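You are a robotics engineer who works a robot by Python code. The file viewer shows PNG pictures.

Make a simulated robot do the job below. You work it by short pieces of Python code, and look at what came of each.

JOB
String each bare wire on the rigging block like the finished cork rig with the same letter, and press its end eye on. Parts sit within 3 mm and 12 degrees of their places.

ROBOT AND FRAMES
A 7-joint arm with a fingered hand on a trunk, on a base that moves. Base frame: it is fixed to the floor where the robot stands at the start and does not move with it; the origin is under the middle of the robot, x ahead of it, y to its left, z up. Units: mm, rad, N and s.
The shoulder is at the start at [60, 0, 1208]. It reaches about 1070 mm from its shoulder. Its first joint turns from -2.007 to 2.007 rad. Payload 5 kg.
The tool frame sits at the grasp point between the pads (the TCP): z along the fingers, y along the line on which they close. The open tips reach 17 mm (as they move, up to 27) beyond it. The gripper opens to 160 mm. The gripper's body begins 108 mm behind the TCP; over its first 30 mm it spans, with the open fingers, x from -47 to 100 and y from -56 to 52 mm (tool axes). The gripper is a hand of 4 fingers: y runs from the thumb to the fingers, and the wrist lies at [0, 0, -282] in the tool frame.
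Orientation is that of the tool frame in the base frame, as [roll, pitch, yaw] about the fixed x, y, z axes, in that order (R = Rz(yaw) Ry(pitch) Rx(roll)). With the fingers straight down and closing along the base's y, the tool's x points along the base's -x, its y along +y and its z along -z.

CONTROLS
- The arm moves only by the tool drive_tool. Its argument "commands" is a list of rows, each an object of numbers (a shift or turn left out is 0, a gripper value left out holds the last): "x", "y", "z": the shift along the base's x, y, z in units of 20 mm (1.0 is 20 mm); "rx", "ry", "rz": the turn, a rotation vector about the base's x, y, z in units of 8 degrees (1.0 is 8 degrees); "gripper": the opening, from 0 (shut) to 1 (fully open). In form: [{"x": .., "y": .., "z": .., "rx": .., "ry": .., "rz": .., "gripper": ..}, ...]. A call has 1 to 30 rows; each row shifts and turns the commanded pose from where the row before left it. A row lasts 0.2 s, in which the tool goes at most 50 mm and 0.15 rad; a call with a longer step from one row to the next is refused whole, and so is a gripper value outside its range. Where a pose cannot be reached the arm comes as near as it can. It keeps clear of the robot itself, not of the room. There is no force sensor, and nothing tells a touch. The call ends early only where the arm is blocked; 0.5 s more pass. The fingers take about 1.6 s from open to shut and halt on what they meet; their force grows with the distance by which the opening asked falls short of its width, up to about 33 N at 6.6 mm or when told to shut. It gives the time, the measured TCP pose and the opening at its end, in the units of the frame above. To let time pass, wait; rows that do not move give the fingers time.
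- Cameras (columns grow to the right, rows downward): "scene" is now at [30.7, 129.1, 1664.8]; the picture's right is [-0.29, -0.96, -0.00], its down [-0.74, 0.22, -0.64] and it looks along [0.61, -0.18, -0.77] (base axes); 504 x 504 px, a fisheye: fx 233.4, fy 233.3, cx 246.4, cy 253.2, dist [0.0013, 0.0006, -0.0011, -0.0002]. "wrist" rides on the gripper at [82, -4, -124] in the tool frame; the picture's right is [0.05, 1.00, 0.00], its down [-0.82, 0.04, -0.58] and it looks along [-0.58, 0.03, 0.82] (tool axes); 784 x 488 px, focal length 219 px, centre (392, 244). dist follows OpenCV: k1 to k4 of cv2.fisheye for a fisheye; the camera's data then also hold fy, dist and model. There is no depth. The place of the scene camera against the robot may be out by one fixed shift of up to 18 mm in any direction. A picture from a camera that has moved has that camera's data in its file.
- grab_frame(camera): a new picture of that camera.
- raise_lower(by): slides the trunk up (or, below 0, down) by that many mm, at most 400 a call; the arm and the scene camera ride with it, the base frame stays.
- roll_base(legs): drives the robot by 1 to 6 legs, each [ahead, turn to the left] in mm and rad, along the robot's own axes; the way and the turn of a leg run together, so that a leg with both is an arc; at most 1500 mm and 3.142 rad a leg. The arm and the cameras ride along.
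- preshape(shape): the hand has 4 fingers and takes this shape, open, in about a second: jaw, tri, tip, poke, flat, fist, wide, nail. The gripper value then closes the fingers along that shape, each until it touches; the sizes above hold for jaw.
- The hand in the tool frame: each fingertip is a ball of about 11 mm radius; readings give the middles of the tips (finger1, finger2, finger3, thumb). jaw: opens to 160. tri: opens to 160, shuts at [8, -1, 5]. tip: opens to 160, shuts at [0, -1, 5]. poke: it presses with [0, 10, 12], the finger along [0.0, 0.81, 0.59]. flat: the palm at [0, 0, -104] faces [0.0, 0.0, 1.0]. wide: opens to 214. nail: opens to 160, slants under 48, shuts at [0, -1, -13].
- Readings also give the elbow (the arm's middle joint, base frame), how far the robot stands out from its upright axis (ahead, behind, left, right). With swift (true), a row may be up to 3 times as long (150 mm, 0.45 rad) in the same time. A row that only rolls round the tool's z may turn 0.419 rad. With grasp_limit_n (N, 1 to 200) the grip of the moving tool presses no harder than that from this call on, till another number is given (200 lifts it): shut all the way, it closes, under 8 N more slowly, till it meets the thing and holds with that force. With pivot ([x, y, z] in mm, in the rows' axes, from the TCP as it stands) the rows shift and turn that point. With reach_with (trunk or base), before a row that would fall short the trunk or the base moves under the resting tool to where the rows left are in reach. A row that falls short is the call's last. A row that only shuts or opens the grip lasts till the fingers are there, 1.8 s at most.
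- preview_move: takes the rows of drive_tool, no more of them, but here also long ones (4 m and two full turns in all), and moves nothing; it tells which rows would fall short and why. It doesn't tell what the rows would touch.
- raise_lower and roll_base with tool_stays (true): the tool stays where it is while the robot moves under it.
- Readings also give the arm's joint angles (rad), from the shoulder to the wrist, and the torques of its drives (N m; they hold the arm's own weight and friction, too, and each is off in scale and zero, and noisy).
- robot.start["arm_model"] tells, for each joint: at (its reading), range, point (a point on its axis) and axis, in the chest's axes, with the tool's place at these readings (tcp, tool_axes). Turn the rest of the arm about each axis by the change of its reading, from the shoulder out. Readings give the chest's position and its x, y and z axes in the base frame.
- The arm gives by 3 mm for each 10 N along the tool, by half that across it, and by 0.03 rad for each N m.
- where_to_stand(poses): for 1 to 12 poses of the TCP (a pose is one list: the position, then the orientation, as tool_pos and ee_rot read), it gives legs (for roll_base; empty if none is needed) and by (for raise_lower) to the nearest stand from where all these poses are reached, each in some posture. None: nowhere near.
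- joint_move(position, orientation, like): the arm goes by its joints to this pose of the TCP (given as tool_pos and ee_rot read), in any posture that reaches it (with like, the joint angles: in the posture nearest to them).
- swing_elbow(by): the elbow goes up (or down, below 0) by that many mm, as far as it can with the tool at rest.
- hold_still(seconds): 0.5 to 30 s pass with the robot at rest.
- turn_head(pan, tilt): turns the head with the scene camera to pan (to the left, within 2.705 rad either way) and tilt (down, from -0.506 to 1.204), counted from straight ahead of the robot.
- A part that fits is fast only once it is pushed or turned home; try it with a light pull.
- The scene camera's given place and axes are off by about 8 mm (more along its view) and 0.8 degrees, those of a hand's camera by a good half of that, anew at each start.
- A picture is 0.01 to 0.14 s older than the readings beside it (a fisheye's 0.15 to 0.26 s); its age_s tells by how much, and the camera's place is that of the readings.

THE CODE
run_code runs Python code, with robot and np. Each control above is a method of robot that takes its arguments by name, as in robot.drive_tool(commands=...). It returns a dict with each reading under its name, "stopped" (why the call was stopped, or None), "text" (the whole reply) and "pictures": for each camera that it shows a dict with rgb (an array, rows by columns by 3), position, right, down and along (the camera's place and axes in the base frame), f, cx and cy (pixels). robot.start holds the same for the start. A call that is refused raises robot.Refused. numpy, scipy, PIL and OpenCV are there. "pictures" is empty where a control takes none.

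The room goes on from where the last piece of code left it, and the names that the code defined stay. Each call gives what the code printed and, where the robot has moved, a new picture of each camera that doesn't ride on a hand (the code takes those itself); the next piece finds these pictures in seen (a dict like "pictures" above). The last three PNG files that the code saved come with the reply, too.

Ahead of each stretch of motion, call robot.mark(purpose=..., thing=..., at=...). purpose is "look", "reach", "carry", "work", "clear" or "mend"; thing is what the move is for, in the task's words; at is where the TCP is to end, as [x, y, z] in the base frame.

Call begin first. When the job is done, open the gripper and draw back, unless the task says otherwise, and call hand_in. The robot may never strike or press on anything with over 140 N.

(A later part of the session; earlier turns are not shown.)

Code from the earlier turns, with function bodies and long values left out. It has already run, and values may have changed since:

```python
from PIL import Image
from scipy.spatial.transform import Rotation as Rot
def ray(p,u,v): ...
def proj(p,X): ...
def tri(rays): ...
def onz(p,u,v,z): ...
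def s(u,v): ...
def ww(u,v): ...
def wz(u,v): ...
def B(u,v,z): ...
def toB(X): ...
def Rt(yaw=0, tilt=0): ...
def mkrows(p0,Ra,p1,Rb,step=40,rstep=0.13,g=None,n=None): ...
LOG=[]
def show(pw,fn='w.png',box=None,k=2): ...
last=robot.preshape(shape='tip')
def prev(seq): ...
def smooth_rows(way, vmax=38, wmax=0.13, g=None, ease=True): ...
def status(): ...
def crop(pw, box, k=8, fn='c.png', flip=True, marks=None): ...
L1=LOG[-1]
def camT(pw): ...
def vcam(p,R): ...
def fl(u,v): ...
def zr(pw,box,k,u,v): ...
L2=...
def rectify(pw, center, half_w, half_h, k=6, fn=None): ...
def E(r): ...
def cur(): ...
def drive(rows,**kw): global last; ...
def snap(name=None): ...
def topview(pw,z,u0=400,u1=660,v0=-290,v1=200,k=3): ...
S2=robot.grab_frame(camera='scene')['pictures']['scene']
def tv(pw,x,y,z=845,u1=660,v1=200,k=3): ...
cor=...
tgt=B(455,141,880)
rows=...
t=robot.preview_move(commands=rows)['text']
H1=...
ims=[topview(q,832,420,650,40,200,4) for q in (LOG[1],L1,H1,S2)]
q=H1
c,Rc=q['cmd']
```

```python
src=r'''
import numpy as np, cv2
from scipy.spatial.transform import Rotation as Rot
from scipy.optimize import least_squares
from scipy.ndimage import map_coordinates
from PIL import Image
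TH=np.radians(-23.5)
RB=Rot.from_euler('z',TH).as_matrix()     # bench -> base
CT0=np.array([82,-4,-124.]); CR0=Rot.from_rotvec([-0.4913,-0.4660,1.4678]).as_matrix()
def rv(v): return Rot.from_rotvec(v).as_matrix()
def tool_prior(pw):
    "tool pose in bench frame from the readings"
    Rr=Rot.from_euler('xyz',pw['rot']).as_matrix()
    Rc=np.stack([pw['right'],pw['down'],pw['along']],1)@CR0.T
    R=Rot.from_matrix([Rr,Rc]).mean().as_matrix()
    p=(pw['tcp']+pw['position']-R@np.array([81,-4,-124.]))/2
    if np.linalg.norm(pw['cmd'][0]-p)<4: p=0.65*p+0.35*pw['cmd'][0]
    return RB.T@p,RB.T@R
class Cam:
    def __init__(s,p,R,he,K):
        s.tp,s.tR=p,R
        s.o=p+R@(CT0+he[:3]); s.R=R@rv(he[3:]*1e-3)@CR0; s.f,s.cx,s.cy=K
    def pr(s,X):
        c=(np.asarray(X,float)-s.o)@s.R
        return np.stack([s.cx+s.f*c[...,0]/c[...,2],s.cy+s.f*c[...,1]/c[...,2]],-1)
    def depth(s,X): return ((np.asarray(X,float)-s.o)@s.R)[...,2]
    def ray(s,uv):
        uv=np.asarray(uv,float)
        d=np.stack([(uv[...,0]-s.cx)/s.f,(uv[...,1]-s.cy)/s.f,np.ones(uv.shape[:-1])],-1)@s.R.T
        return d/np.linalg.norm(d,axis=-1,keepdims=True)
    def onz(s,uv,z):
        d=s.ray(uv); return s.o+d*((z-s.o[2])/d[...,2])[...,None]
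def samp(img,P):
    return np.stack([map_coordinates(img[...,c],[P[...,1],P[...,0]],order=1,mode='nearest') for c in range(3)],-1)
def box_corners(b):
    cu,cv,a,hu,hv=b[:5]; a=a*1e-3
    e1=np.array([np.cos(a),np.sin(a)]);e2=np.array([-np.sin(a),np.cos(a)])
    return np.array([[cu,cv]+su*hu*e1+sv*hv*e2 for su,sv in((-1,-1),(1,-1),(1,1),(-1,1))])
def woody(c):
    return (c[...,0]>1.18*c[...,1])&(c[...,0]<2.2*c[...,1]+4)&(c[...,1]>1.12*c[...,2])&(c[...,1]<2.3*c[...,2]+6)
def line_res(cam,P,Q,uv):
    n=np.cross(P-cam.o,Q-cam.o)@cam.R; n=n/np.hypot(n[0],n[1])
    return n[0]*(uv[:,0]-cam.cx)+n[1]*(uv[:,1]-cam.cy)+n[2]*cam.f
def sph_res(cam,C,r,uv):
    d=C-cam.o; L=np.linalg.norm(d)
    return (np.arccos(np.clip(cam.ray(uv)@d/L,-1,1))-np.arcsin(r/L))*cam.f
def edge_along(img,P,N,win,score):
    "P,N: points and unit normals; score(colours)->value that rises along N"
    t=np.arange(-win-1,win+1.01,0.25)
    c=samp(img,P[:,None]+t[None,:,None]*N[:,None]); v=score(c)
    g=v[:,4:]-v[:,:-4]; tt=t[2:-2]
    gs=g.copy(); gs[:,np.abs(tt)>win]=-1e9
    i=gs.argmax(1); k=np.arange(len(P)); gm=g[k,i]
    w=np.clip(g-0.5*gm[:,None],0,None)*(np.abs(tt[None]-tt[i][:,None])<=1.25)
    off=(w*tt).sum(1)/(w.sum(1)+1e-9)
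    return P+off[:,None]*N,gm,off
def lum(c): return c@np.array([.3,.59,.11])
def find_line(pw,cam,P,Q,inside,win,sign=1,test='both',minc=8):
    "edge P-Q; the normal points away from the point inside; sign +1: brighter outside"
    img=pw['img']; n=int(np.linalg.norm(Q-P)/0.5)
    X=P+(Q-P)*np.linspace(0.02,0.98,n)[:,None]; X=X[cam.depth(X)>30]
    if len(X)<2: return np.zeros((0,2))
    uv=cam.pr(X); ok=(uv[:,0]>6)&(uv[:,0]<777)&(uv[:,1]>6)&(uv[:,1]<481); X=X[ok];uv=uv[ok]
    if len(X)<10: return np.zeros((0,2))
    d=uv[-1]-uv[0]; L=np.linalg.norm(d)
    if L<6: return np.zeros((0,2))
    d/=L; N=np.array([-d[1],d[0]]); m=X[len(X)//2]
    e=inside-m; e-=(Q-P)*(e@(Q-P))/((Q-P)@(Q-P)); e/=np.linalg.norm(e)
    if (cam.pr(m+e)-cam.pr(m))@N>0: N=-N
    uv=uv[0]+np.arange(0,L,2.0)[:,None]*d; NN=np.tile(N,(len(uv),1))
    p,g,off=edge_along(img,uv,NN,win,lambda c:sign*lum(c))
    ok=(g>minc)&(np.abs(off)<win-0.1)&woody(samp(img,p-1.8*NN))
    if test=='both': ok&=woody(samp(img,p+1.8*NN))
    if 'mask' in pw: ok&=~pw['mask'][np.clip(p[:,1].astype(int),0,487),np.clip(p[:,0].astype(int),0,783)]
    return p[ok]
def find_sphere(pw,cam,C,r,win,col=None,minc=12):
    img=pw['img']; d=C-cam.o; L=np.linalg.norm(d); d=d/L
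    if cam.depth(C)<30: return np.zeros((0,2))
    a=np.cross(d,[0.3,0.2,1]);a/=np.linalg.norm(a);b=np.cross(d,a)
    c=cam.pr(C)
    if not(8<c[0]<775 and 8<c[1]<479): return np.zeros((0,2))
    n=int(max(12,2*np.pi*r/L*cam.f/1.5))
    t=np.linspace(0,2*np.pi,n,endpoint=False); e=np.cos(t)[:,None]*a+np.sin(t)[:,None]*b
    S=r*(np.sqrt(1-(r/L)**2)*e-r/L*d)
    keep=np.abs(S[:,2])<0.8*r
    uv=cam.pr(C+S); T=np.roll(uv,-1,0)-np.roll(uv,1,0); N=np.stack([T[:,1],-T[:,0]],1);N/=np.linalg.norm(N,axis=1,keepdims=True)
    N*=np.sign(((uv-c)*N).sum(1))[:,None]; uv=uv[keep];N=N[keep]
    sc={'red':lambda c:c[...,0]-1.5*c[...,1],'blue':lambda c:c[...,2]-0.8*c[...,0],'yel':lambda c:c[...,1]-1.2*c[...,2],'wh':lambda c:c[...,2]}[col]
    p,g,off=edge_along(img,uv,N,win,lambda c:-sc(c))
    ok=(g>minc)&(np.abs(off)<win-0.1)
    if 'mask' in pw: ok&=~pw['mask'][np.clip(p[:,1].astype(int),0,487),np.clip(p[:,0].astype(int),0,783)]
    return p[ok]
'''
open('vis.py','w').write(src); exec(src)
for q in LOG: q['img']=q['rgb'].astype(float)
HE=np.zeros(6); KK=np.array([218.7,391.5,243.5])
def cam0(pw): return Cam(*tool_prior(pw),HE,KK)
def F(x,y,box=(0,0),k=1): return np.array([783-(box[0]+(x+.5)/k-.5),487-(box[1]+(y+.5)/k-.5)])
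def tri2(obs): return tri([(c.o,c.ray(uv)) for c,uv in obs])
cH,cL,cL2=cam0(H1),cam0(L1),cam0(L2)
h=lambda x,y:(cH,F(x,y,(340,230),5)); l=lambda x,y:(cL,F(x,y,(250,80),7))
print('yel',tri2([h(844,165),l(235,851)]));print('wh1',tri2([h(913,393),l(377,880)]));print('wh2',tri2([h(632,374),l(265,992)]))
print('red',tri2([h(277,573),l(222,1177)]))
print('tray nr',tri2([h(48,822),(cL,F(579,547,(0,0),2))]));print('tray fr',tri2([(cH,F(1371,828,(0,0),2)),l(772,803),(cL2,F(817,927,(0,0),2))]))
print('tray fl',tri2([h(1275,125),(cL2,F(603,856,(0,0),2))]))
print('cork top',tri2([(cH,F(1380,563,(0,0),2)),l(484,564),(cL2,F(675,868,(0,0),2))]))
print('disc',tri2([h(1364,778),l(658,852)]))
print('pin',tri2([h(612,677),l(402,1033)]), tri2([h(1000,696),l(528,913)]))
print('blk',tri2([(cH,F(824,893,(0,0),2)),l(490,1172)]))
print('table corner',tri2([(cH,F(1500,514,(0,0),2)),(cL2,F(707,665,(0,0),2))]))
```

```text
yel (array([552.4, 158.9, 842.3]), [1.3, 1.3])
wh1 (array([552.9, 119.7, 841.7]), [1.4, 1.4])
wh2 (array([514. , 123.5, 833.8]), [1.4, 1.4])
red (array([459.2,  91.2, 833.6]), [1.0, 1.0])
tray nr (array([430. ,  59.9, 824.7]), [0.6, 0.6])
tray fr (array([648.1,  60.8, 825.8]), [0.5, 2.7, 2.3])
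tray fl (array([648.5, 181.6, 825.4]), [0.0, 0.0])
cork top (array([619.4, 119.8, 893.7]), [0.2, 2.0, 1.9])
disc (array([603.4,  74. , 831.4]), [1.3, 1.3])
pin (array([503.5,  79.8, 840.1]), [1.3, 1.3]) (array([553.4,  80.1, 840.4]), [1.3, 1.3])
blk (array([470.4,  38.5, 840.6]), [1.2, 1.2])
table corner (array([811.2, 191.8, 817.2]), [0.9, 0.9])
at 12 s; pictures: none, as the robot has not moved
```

```python
src2=r'''
def box_edges(M,name,cam):
    b=M[name]; C=box_corners(b); zt=b[5]; zb=M['table'][5]; out=[]
    cen=np.array([b[0],b[1],zt])
    for i in range(4):
        P,Q=C[i],C[(i+1)%4]; mid=(P+Q)/2; nrm=np.array([Q[1]-P[1],P[0]-Q[0]]); nrm/=np.linalg.norm(nrm)
        vis=(cam.o[:2]-mid)@nrm
        wpx=np.linalg.norm(cam.pr(np.r_[mid,zt])-cam.pr(np.r_[mid,zb if name!='table' else zt-20])) if cam.depth(np.r_[mid,zt])>30 else 0
        out.append((i,np.r_[P,zt],np.r_[Q,zt],cen,vis,wpx))
    return out
def feat_geom(M,key):
    if key[0]=='top':
        b=M[key[1]];C=box_corners(b);i=key[2]; return np.r_[C[i],b[5]],np.r_[C[(i+1)%4],b[5]]
    if key[0]=='bot':
        b=M[key[1]];C=box_corners(b);i=key[2]; z=M['table'][5]; return np.r_[C[i],z],np.r_[C[(i+1)%4],z]
    if key[0]=='wire':
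        w=M[key[1]]; return np.array([w[0],w[1],850.]),np.array([w[2],w[3],1025.])
def find_wire(pw,cam,P,Q,win):
    img=pw['img']; X=P+(Q-P)*np.linspace(0,1,300)[:,None]; X=X[cam.depth(X)>30]
    if len(X)<2: return np.zeros((0,2))
    uv=cam.pr(X); ok=(uv[:,0]>8)&(uv[:,0]<775)&(uv[:,1]>8)&(uv[:,1]<479); X=X[ok];uv=uv[ok]
    if len(X)<10: return np.zeros((0,2))
    d=uv[-1]-uv[0]; L=np.linalg.norm(d); d/=L; N=np.array([-d[1],d[0]])
    s=np.arange(0,L,1.5); dep=np.interp(s,(uv-uv[0])@d,cam.depth(X)); uv=uv[0]+s[:,None]*d
    t=np.arange(-win-4,win+4.01,0.25); c=samp(img,uv[:,None]+t[None,:,None]*N)
    v=(c[...,2]-c[...,0])/(c.sum(-1)+20)     # grey wire on brown wood
    out=[]
    for k in range(len(uv)):
        hw=1.1*cam.f/dep[k]+1.6
        vv=v[k]; inner=np.abs(t)<=win; i=np.argmax(np.where(inner,np.convolve(vv,np.ones(5)/5,'same'),-9))
        a=np.interp(t[i]-hw,t,vv);b=np.interp(t[i]+hw,t,vv)
        if max(a,b)>-0.14 or vv[i]-max(a,b)<0.035 or abs(a-b)>0.06: continue
        m=np.abs(t-t[i])<=hw; w=np.clip(vv[m]-(a+b)/2-0.2*(vv[i]-(a+b)/2),0,None)
        out.append(uv[k]+N*(w@t[m])/w.sum())
    return np.array(out).reshape(-1,2)
def measure(pw,cam,M,win):
    obs={}
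    for name in BOXES:
        for i,P,Q,cen,vis,wpx in box_edges(M,name,cam):
            if name=='table':
                if vis<0 and i in (2,3): obs[('top',name,i)]=find_line(pw,cam,P,Q,cen,win,-1,'in')
                continue
            if vis<-3: obs[('top',name,i)]=find_line(pw,cam,P,Q,cen,win,1)
            elif wpx>2.5:
                obs[('top',name,i)]=find_line(pw,cam,P,Q,cen,min(win,wpx*0.8),-1)
                P2,Q2=feat_geom(M,('bot',name,i)); obs[('bot',name,i)]=find_line(pw,cam,P2,Q2,np.r_[cen[:2],P2[2]],min(win,wpx*0.8),1)
    for name in ('wA','wB'):
        P,Q=feat_geom(M,('wire',name)); z0=pw.get('z'+name,853)
        if z0<1000: obs[('wire',name)]=find_wire(pw,cam,P+(Q-P)*(z0-850)/175,P+(Q-P)*0.97,win)
    for name,col in BEADS.items():
        if name in pw.get('gone',()): continue
        obs[('sph',name)]=find_sphere(pw,cam,M[name],M['rb'][0],min(win,2.5),col)
    return {k:v for k,v in obs.items() if len(v)>=6}
def view_res(cam,M,obs):
    out=[]
    for k,uv in obs.items():
        if k[0]=='sph': r=sph_res(cam,M[k[1]],M['rb'][0],uv)
        elif k[0]=='pt': r=(cam.pr(M[k[1]])-uv).ravel()*2
        else: r=line_res(cam,*feat_geom(M,k),uv)
        out.append(r)
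    return out
def obs_w(obs): return np.concatenate([np.full(len(v)*(2 if k[0]=='pt' else 1),min(1,np.sqrt(12/len(v)))) for k,v in obs.items()])
def rob(r,s=0.35): return np.sign(r)*s*np.sqrt(np.log1p((r/s)**2))
def mkcam(pw,x,he,K):
    p,R=pw['prior']; return Cam(p+x[:3],rv(x[3:]*1e-3)@R,he,K)
def overlay(pw,cam,obs,fn,k=2,box=(0,0,784,488),M=None):
    im=cv2.resize(np.ascontiguousarray(pw['rgb'][::-1,::-1][box[1]:box[3],box[0]:box[2]]),None,fx=k,fy=k,interpolation=cv2.INTER_CUBIC)
    res=view_res(cam,M,obs)
    for (key,uv),r in zip(obs.items(),res):
        for p,e in zip(uv,r):
            x,y=(783-p[0]-box[0]+.5)*k-.5,(487-p[1]-box[1]+.5)*k-.5
            cv2.circle(im,(int(round(x)),int(round(y))),1,(0,255,0) if abs(e)<0.4 else (255,0,255),-1)
    Image.fromarray(im).save(fn)
'''
open('vis2.py','w').write(src2); exec(src2)
M=dict(trL=np.array([539,120.5,0,109,60.5,826.]),trR=np.array([537,-210.5,0,109,60.5,826.]),blk=np.array([503,-46,0,35,85,842.]),
 table=np.array([611,-46,0,200,238,820.]),wA=np.array([502,4,502,4.]),wB=np.array([500,-96,500,-96.]),rb=np.array([7.]),
 yelL1=np.array([552.4,158.9,842.3]),wh1=np.array([552.9,119.7,841.7]),wh2=np.array([514,123.5,833.8]),redL=np.array([459.2,91.2,833.6]),
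 redR1=np.array([565.2,-158.3,833.5]),yelR=np.array([577.5,-195,832.3]),blue1=np.array([496.5,-188,835.]),blue2=np.array([484.6,-244.5,832.9]))
BOXES=['trL','trR','blk','table']
BEADS=dict(yelL1='yel',wh1='wh',wh2='wh',redL='red',redR1='red',yelR='yel',blue1='blue',blue2='blue')
VIEWS=[LOG[1],L1,L2,H1]
for q in VIEWS: q['prior']=tool_prior(q); q['x']=np.zeros(6)
def drawmodel(pw,cam,fn,k=2):
    im=cv2.resize(np.ascontiguousarray(pw['rgb'][::-1,::-1]),None,fx=k,fy=k,interpolation=cv2.INTER_CUBIC)
    def pt(X):
        p=cam.pr(X); return (int(round((783-p[0]+.5)*k)),int(round((487-p[1]+.5)*k)))
    for key in [('top',n,i) for n in BOXES for i in range(4)]+[('wire','wA'),('wire','wB')]:
        P,Q=feat_geom(M,key)
        for a in np.linspace(0,1,40):
            X=P+(Q-P)*a
            if cam.depth(X)>30: cv2.circle(im,pt(X),1,(0,255,255),-1)
    for n in BEADS:
        if cam.depth(M[n])>30: cv2.circle(im,pt(M[n]),2,(0,255,0),-1)
    Image.fromarray(im).save(fn)
drawmodel(L1,mkcam(L1,L1['x'],HE,KK),'a.png');drawmodel(H1,mkcam(H1,H1['x'],HE,KK),'b.png');drawmodel(LOG[1],mkcam(LOG[1],LOG[1]['x'],HE,KK),'c.png')
```

```text
at 12 s; pictures: a.png, b.png, c.png
```

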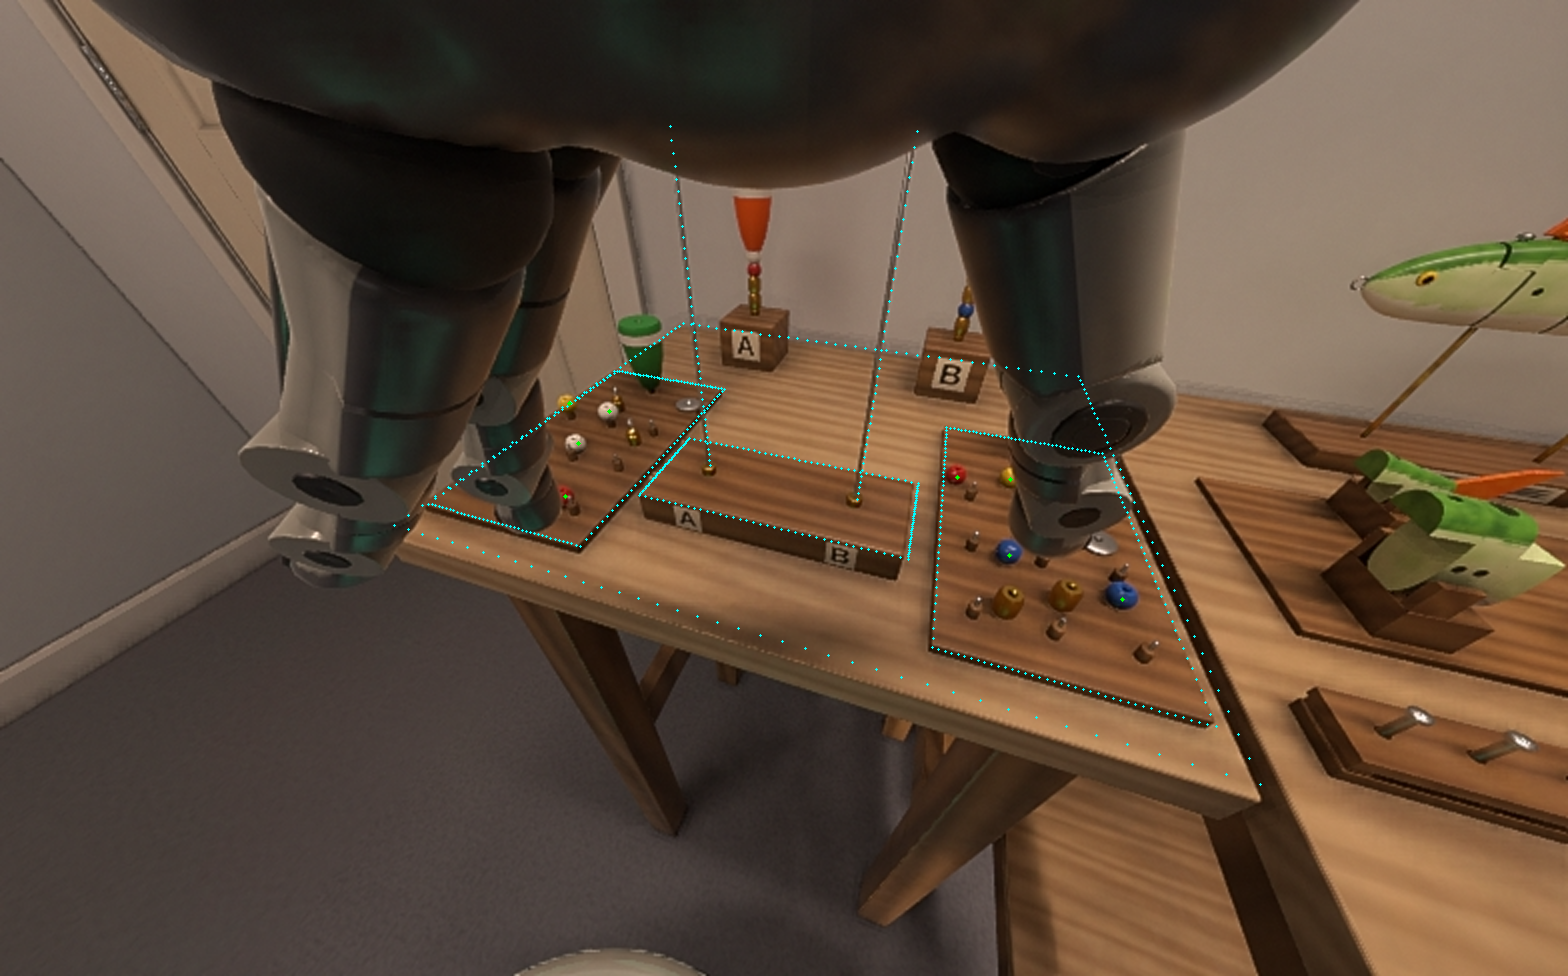

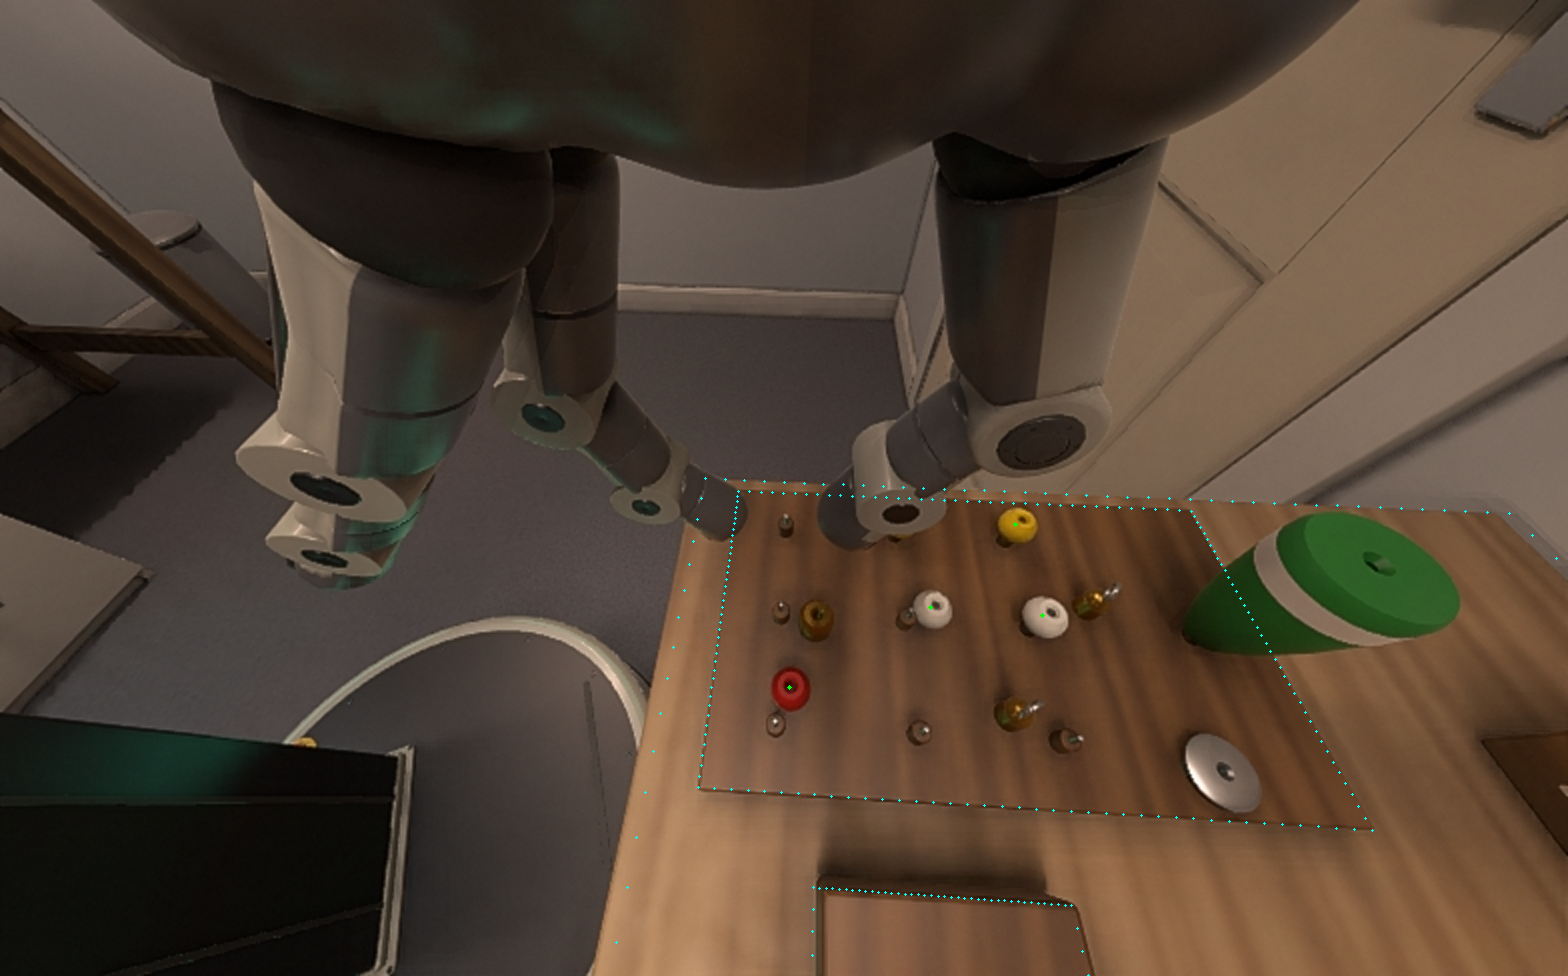

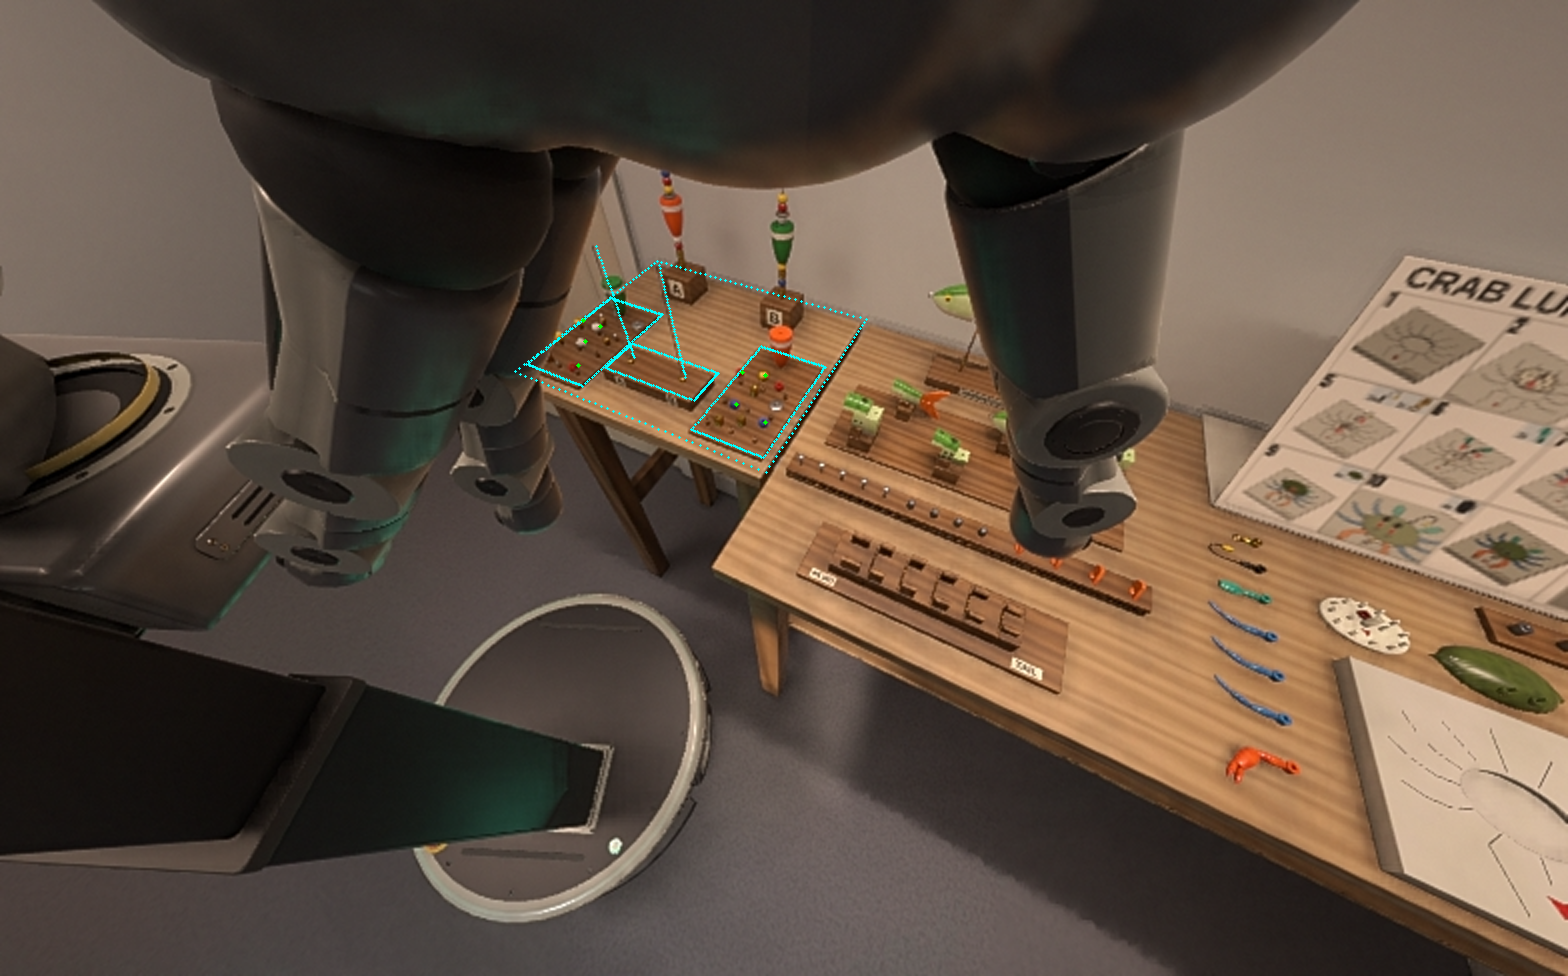

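```python
src3=r'''
def measure(pw,cam,M,win):
    obs={}
    for name in BOXES:
        for i,P,Q,cen,vis,wpx in box_edges(M,name,cam):
            if name=='table':
                if i in (0,3): obs[('top',name,i)]=find_line(pw,cam,P,Q,cen,win,-1,'in',10)
                continue
            if name=='blk': continue
            if vis<-3: obs[('top',name,i)]=find_line(pw,cam,P,Q,cen,win,1)
            elif wpx>2.2:
                obs[('top',name,i)]=find_line(pw,cam,P,Q,cen,min(win,wpx*0.8),-1)
                P2,Q2=feat_geom(M,('bot',name,i)); obs[('bot',name,i)]=find_line(pw,cam,P2,Q2,np.r_[cen[:2],P2[2]],min(win,wpx*0.8),1)
    for name in ('wA','wB'):
        P,Q=feat_geom(M,('wire',name)); z0=pw.get('z'+name,853)
        if z0<1000: obs[('wire',name)]=find_wire(pw,cam,P+(Q-P)*(z0-850)/175,P+(Q-P)*0.97,win)
    for name,col in BEADS.items():
        if name in pw.get('gone',()): continue
        obs[('sph',name)]=find_sphere(pw,cam,M[name],M['rb'][0],min(win,2.5),col)
    obs={k:v for k,v in obs.items() if len(v)>=6}
    obs.update(pw.get('pts',{}))
    return obs
def ba(views,wins=(3,2,1.5),fixK=False):
    global HE,KK
    names=list(M.keys()); sizes=[len(M[n]) for n in names]; m0=np.concatenate([M[n] for n in names]); nm=len(m0)
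    for win in wins:
        for q in views: q['obs']=measure(q,mkcam(q,q['x'],HE,KK),M,win); q['w']=obs_w(q['obs']) if q['obs'] else np.zeros(0)
        def un(x):
            MM={};i=0
            for n,s_ in zip(names,sizes): MM[n]=x[i:i+s_];i+=s_
            return MM,x[nm:nm+6],x[nm+6:nm+9],x[nm+9:].reshape(-1,6)
        def fv(q,MM,he,K,xv):
            r=view_res(mkcam(q,xv,he,K),MM,q['obs'])
            return np.r_[rob(np.concatenate(r))*q['w']/0.2 if r else [],xv[:3]/0.9,xv[3:]/1.6]
        def fp(x):
            MM,he,K,_=un(x)
            out=[(x[:nm]-m0)/15,he[:3]/3.5,he[3:]/7,(K-[218.7,391.5,243.5])/(0.01 if fixK else 0.3),[(MM['trL'][5]-MM['trR'][5])/0.05],(MM['trL'][3:5]-MM['trR'][3:5])/0.1,
                 (MM['wA'][:2]-MM['wA'][2:])/1.,(MM['wB'][:2]-MM['wB'][2:])/1.]
            if 'EXTRA' in globals(): out+=EXTRA(MM,he,K)
            return np.concatenate(out)
        def f(x):
            MM,he,K,xs=un(x)
            return np.concatenate([fv(q,MM,he,K,xv) for q,xv in zip(views,xs)]+[fp(x)])
        x0=np.r_[np.concatenate([M[n] for n in names]),HE,KK,np.concatenate([q['x'] for q in views])]
        import scipy.sparse as sp
        MM,he,K,xs=un(x0); lens=[len(fv(q,MM,he,K,xv)) for q,xv in zip(views,xs)]; n=len(f(x0))
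        def jac(x):
            f0=f(x); J=np.zeros((n,len(x))); e=1e-3
            for j in range(nm+9):
                y=x.copy();y[j]+=e;J[:,j]=(f(y)-f0)/e
            for j in range(6):
                y=x.copy();y[nm+9+j::6]+=e;d=(f(y)-f0)/e;a=0
                for k,L in enumerate(lens): J[a:a+L,nm+9+6*k+j]=d[a:a+L];a+=L
            return J
        s=least_squares(f,x0,jac,max_nfev=12,x_scale='jac')
        MM,HE,KK,xs=un(s.x)
        for k in MM: M[k]=MM[k].copy()
        for q,xv in zip(views,xs): q['x']=xv.copy()
    sd=np.sqrt(np.diag(np.linalg.inv(s.jac.T@s.jac)))
    return un(sd)
def camof(pw): return mkcam(pw,pw['x'],HE,KK)
def report(pw):
    r=view_res(camof(pw),M,pw['obs'])
    print(pw['name'],'x',np.round(pw['x'],1),' '.join('%s:%d/%.2f/%.2f'%('.'.join(map(str,k)),len(e),np.median(e),np.median(np.abs(e))) for k,e in zip(pw['obs'],r)))
'''
open('vis3.py','w').write(src3); exec(src3)
M['table']=np.array([606.5,-46,0,204.5,238,820.])
import time;t0=time.time()
sd=ba(VIEWS,(3.5,2.5,1.5,1.5));print(time.time()-t0)
np.set_printoptions(precision=2,suppress=True)
for k in M: print(k,M[k],sd[0][k])
print(HE,sd[1],KK,sd[2])
for q in VIEWS: report(q)
overlay(L1,camof(L1),L1['obs'],'a.png',3,(180,60,660,420),M);overlay(H1,camof(H1),H1['obs'],'b.png',3,(280,220,784,488),M)
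```

```text
7.06788969039917
trL [541.47 121.59  -6.17 110.39  61.48 826.04] [1.27 1.   1.87 0.27 0.15 2.56]
trR [ 540.52 -212.96   -3.21  110.37   61.63  826.05] [1.16 1.28 1.96 0.27 0.15 2.56]
blk [503. -46.  -0.  35.  85. 842.] [15. 15. 15. 15. 15. 15.]
table [622.95 -42.44  -6.94 217.44 244.09 818.88] [ 9.89 10.5   1.75  9.89 10.5   2.57]
wA [502.89   2.83 502.54   3.47] [9.34 5.19 9.34 5.2 ]
wB [500.16 -97.08 500.01 -95.13] [10.59  1.41 10.59  1.43]
rb [6.83] [0.03]
yelL1 [556.97 160.11 841.08] [1.37 1.08 2.59]
wh1 [555.16 118.32 843.34] [1.31 1.03 2.56]
wh2 [515.9  122.26 836.3 ] [1.24 1.   2.58]
redL [460.85  91.79 833.2 ] [1.13 0.96 2.56]
redR1 [ 571.39 -160.35  833.5 ] [1.25 1.24 2.56]
yelR [ 579.26 -199.47  836.64] [1.29 1.31 2.57]
blue1 [ 500.91 -190.33  835.65] [1.17 1.23 2.57]
blue2 [ 487.34 -247.13  834.77] [1.11 1.29 2.56]
[ 0.58  1.14 -0.63  6.06 -5.25  8.06] [0.97 1.12 2.25 1.08 1.43 1.78] [218.71 391.9  243.43] [0.25 0.19 0.25]
tip x [ 0.1 -0.1 -0.4  0.6 -0.6  0.7] top.trL.1:8/0.22/0.24 top.trL.2:13/-0.06/0.06 top.trR.1:12/-0.20/0.22 top.trR.2:23/0.11/0.11 top.table.0:46/0.10/0.13 top.table.3:59/0.12/0.15 sph.yelL1:10/-0.11/0.14 sph.wh1:10/-0.01/0.10 sph.wh2:10/-0.08/0.23 sph.redL:10/-0.04/0.04 sph.redR1:12/-0.05/0.05 sph.yelR:12/0.05/0.19 sph.blue1:12/-0.38/0.38 sph.blue2:12/-0.19/0.19
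L1 x [-0.   0.2  0.  -1.4  1.1  0.7] top.trL.0:23/0.03/0.10 bot.trL.0:18/-0.02/0.15 top.trL.1:18/0.02/0.12 top.trL.2:24/-0.01/0.08 top.trL.3:28/0.05/0.14 bot.trL.3:34/-0.24/0.24 top.trR.0:48/0.03/0.11 top.trR.1:23/0.13/0.17 top.trR.2:49/-0.26/0.26 bot.trR.2:53/0.25/0.25 top.trR.3:58/0.12/0.12 bot.trR.3:60/-0.12/0.13 top.table.0:76/-0.05/0.11 top.table.3:191/0.55/0.55 wire.wA:6/-0.04/0.08 wire.wB:10/0.30/0.68 sph.yelL1:10/-0.32/0.32 sph.wh1:11/0.25/0.31 sph.wh2:12/-0.49/0.49 sph.redL:7/-0.05/0.14 sph.redR1:14/-0.01/0.05 sph.yelR:6/-0.07/0.18 sph.blue1:21/-0.17/0.17 sph.blue2:20/-0.01/0.16
L2 x [-0.3  0.3  0.9  1.   0.1  0.1] top.trL.0:7/-0.06/0.16 top.trL.1:23/-0.01/0.14 top.trL.2:14/-0.04/0.05 top.table.0:51/0.00/0.06
H1 x [ 0.6  0.4 -0.2  0.7 -0.4 -1.4] top.trL.0:137/-0.25/0.25 bot.trL.0:122/1.08/1.08 top.trL.1:49/-0.03/0.05 top.trL.2:79/-0.01/0.13 top.trL.3:59/0.15/0.21 top.table.3:108/-0.08/0.12 sph.yelL1:29/-0.05/0.17 sph.wh1:30/0.40/0.40 sph.wh2:32/0.14/0.20 sph.redL:35/0.15/0.16
at 12 s; pictures: a.png, b.png
```

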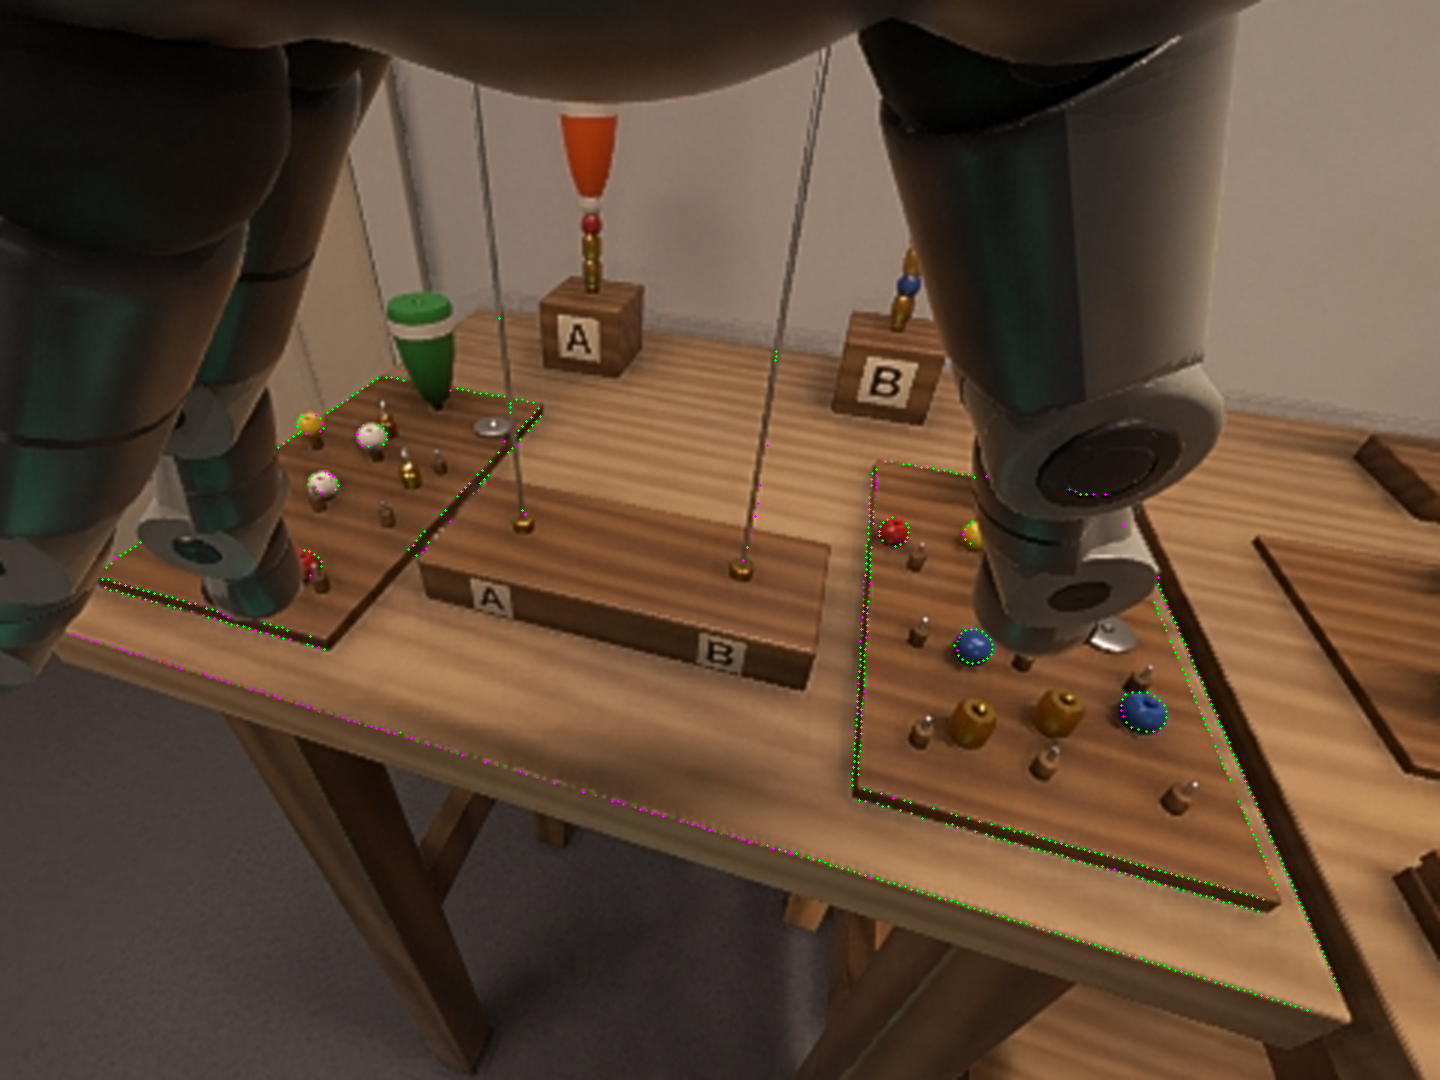

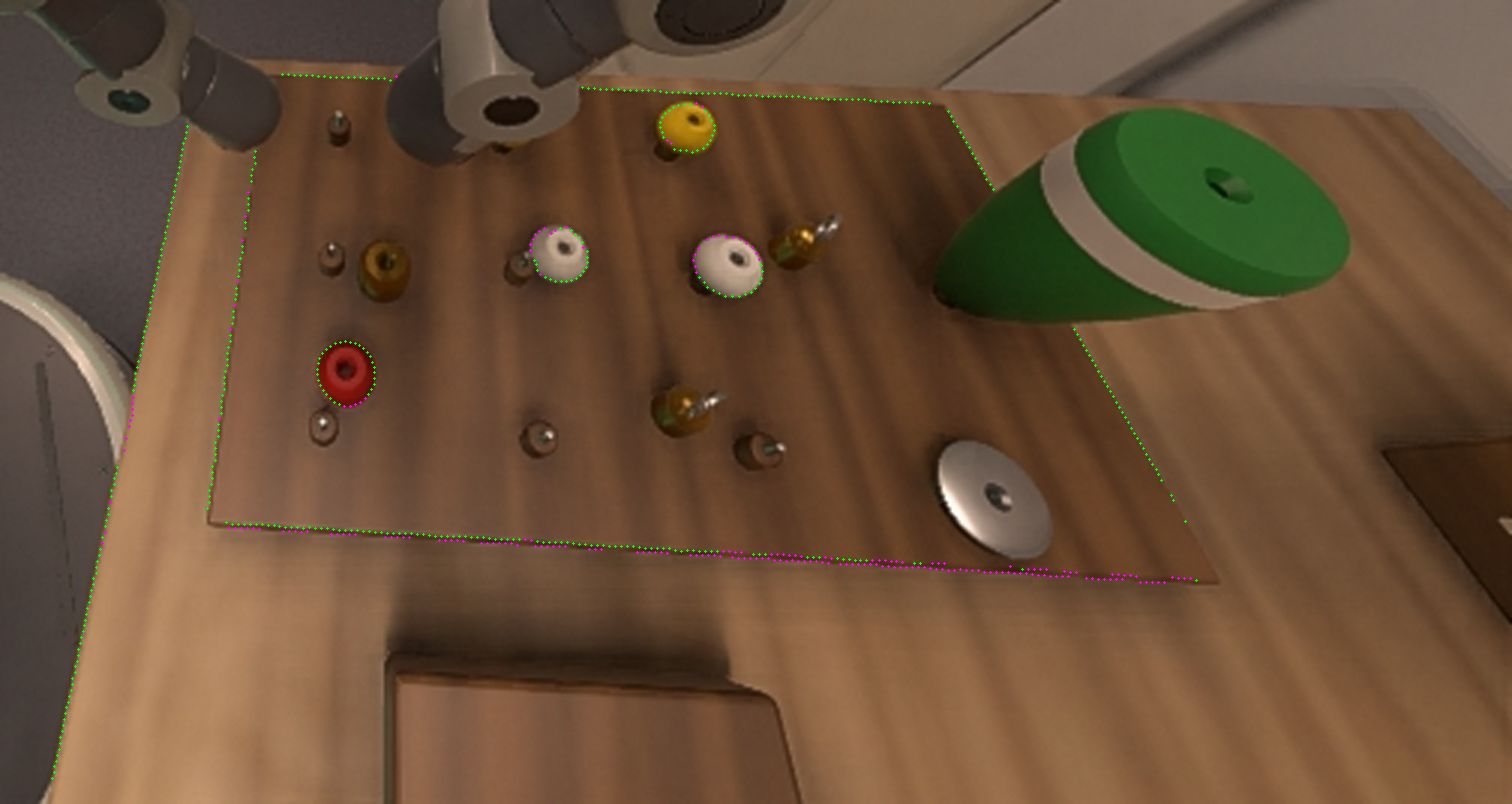

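```python
src4=r'''
def box_edges(M,name,cam):
    b=M[name]; C=box_corners(b); zt=b[5]; zb=M['table'][5]; out=[]
    cen=np.array([b[0],b[1],zt])
    for i in range(4):
        P,Q=C[i],C[(i+1)%4]; mid=(P+Q)/2; nrm=np.array([Q[1]-P[1],P[0]-Q[0]]); nrm/=np.linalg.norm(nrm)
        vis=(cam.o[:2]-mid)@nrm
        wpx=abs(line_res(cam,np.r_[P,zt],np.r_[Q,zt],cam.pr(np.r_[mid,zb])[None])[0]) if cam.depth(np.r_[mid,zt])>30 else 0
        out.append((i,np.r_[P,zt],np.r_[Q,zt],cen,vis,wpx))
    return out
def find_wire(pw,cam,P,Q,win):
    img=pw['img']; X=P+(Q-P)*np.linspace(0,1,300)[:,None]; X=X[cam.depth(X)>30]
    if len(X)<2: return np.zeros((0,2))
    uv=cam.pr(X); ok=(uv[:,0]>8)&(uv[:,0]<775)&(uv[:,1]>8)&(uv[:,1]<479); X=X[ok];uv=uv[ok]
    if len(X)<10: return np.zeros((0,2))
    d=uv[-1]-uv[0]; L=np.linalg.norm(d); d/=L; N=np.array([-d[1],d[0]])
    s=np.arange(0,L,1.5); dep=np.interp(s,(uv-uv[0])@d,cam.depth(X)); uv=uv[0]+s[:,None]*d
    t=np.arange(-win-5,win+5.01,0.25); c=samp(img,uv[:,None]+t[None,:,None]*N)
    out=[]
    for k in range(len(uv)):
        hw=int(round((1.1*cam.f/dep[k]+1.4)*4)); best=None
        if hw>19: continue
        for i in np.where(np.abs(t)<=win)[0]:
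            a,b=c[k,i-hw],c[k,i+hw]
            bg=a+(b-a)*np.linspace(0,1,2*hw+1)[:,None]
            e=np.linalg.norm(c[k,i-hw:i+hw+1]-bg,axis=1); sc=e[hw-3:hw+4].mean()-1.0*np.linalg.norm(a-b)
            if best is None or sc>best[0]: best=(sc,i,e,a,b)
        sc,i,e,a,b=best
        if sc<10 or min(lum(a),lum(b))<55 or min(a[0]/(a[2]+1),b[0]/(b[2]+1))<1.15: continue
        w=np.clip(e-0.15*e.max(),0,0.6*e.max()); out.append(uv[k]+N*(w@t[i-hw:i+hw+1])/w.sum())
    return np.array(out).reshape(-1,2)
def measure(pw,cam,M,win):
    obs={}
    for name in BOXES:
        for i,P,Q,cen,vis,wpx in box_edges(M,name,cam):
            if name=='table':
                if i in (0,3) and vis<0: obs[('top',name,i)]=find_line(pw,cam,P,Q,cen,win,-1,'in',10)
                continue
            if name=='blk': continue
            if vis<-3: obs[('top',name,i)]=find_line(pw,cam,P,Q,cen,win,1)
            elif wpx>2.0:
                obs[('top',name,i)]=find_line(pw,cam,P,Q,cen,min(win,wpx*0.8),-1)
                P2,Q2=feat_geom(M,('bot',name,i)); obs[('bot',name,i)]=find_line(pw,cam,P2,Q2,np.r_[cen[:2],P2[2]],min(win,wpx*0.8),1)
    for name in ('wA','wB'):
        P,Q=feat_geom(M,('wire',name)); z0=pw.get('z'+name,853)
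        if z0<1000: obs[('wire',name)]=find_wire(pw,cam,P+(Q-P)*(z0-850)/175,P+(Q-P)*0.97,win)
    for name,col in BEADS.items():
        if name in pw.get('gone',()): continue
        o=find_sphere(pw,cam,M[name],M['rb'][0],min(win,2.5),col)
        if len(o)>=8:
            d=o-cam.pr(M[name]); a=np.sort(np.arctan2(d[:,1],d[:,0]))
            if np.diff(np.r_[a,a[0]+2*np.pi]).max()<1.9: obs[('sph',name)]=o
    obs={k:v for k,v in obs.items() if len(v)>=6}
    obs.update(pw.get('pts',{}))
    return obs
def view_res(cam,M,obs):
    out=[]
    for k,uv in obs.items():
        if k[0]=='sph': r=sph_res(cam,M[k[1]],M['rb'][0],uv); r=r-0.8*r.mean()
        elif k[0]=='pt': r=(cam.pr(M[k[1]])-uv).ravel()
        else: r=line_res(cam,*feat_geom(M,k),uv)
        out.append(r)
    return out
def obs_w(obs): return np.concatenate([np.full(len(v)*(2 if k[0]=='pt' else 1),1.2 if k[0]=='pt' else min(1,np.sqrt((5 if k[0]!='sph' else 8)/len(v)))) for k,v in obs.items()])
'''
open('vis4.py','w').write(src4); exec(src4)
sd=ba(VIEWS,(2.5,2,1.5,1.5))
for k in M: print(k,M[k],sd[0][k])
print(HE,sd[1],KK,sd[2])
for q in VIEWS: report(q)
def draw_tips(pw,cam,box,k,fn,r=11,tips=None,extra=()):
    im=crop(pw,box,k,None)
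    for T,rr in [(T,r) for T in (pw['tips'] if tips is None else tips)]+list(extra):
        C=cam.tp+cam.tR@T; d=C-cam.o; L=np.linalg.norm(d); d/=L
        a=np.cross(d,[0.3,0.2,1]);a/=np.linalg.norm(a);b=np.cross(d,a); t=np.linspace(0,6.283,60)
        S=rr*(np.sqrt(1-(rr/L)**2)*(np.cos(t)[:,None]*a+np.sin(t)[:,None]*b)-rr/L*d)
        for p in cam.pr(C+S): cv2.circle(im,(int(round((783-p[0]-box[0]+.5)*k-.5)),int(round((487-p[1]-box[1]+.5)*k-.5))),1,(0,255,255),-1)
    if fn: Image.fromarray(im).save(fn)
    return im
draw_tips(H1,camof(H1),(300,205,480,295),9,'a.png')
```

```text
trL [540.47 120.27  -4.12 109.75  61.22 827.56] [1.42 1.02 2.18 0.35 0.25 2.69]
trR [ 539.38 -212.54   -3.83  109.76   61.2   827.56] [1.28 1.36 2.6  0.35 0.28 2.69]
blk [503. -46.  -0.  35.  85. 842.] [15. 15. 15. 15. 15. 15.]
table [627.26 -40.01  -4.6  221.27 244.77 820.86] [10.31 10.58  2.31 10.31 10.58  2.7 ]
wA [504.08   3.72 504.4    3.4 ] [1.72 1.37 1.62 1.37]
wB [504.72 -95.7  504.65 -95.79] [1.36 1.22 1.38 1.25]
rb [6.93] [0.15]
yelL1 [555.21 158.35 843.21] [1.55 1.14 2.72]
wh1 [554.39 118.08 843.96] [1.51 1.07 2.7 ]
wh2 [514.98 121.53 837.33] [1.41 1.04 2.7 ]
redL [460.38  90.89 834.66] [1.26 1.   2.76]
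redR1 [ 571.01 -160.18  834.24] [1.34 1.31 2.63]
yelR [ 578.81 -199.16  837.36] [10.06  5.85  9.71]
blue1 [ 500.64 -190.18  836.59] [1.21 1.29 2.63]
blue2 [ 487.3  -246.9   835.48] [1.17 1.35 2.63]
[ 0.63  1.17 -0.68  7.26 -5.35  7.99] [1.05 1.25 2.32 1.47 1.59 1.91] [218.6  391.5  243.54] [0.28 0.27 0.28]
tip x [-0.2 -0.2 -0.1  0.6 -1.  -0.4] top.trL.1:8/0.16/0.22 top.trL.2:13/-0.08/0.08 top.trR.1:12/-0.10/0.10 top.trR.2:22/-0.06/0.09 wire.wA:15/0.01/0.17 wire.wB:21/0.01/0.09 sph.yelL1:10/-0.07/0.11 sph.wh1:10/0.06/0.18 sph.wh2:10/-0.05/0.22 sph.redL:10/0.00/0.10 sph.redR1:12/-0.03/0.06 sph.yelR:12/0.11/0.25 sph.blue1:12/-0.05/0.06 sph.blue2:12/-0.05/0.08
L1 x [ 0.7 -0.   0.2 -0.3  0.7  0.5] top.trL.0:24/-0.03/0.09 bot.trL.0:20/0.03/0.12 top.trL.1:19/0.01/0.11 top.trL.2:24/-0.01/0.07 top.trL.3:28/0.05/0.13 bot.trL.3:31/-0.04/0.09 top.trR.0:49/0.01/0.11 top.trR.1:23/0.13/0.18 top.trR.3:60/-0.01/0.12 bot.trR.3:59/0.03/0.13 top.table.0:75/0.01/0.09 wire.wA:83/-0.03/0.10 wire.wB:114/0.00/0.10 sph.yelL1:10/-0.05/0.13 sph.wh1:11/0.12/0.16 sph.wh2:13/-0.03/0.25 sph.redR1:14/0.01/0.08 sph.blue1:21/-0.03/0.07 sph.blue2:20/0.00/0.15
L2 x [-0.5  0.3  0.2 -0.1  0.2  0.3] top.trL.1:23/0.03/0.17 top.trL.2:13/-0.03/0.06 top.table.0:53/-0.00/0.06
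H1 x [ 0.3  0.  -0.2  0.  -0.6 -0.7] top.trL.1:56/0.01/0.07 top.trL.2:79/0.05/0.13 top.trL.3:59/0.05/0.18 top.table.3:109/-0.00/0.12 sph.yelL1:29/-0.05/0.15 sph.wh1:32/0.07/0.10 sph.wh2:31/0.05/0.19 sph.redL:36/-0.00/0.13
at 12 s; pictures: a.png
```

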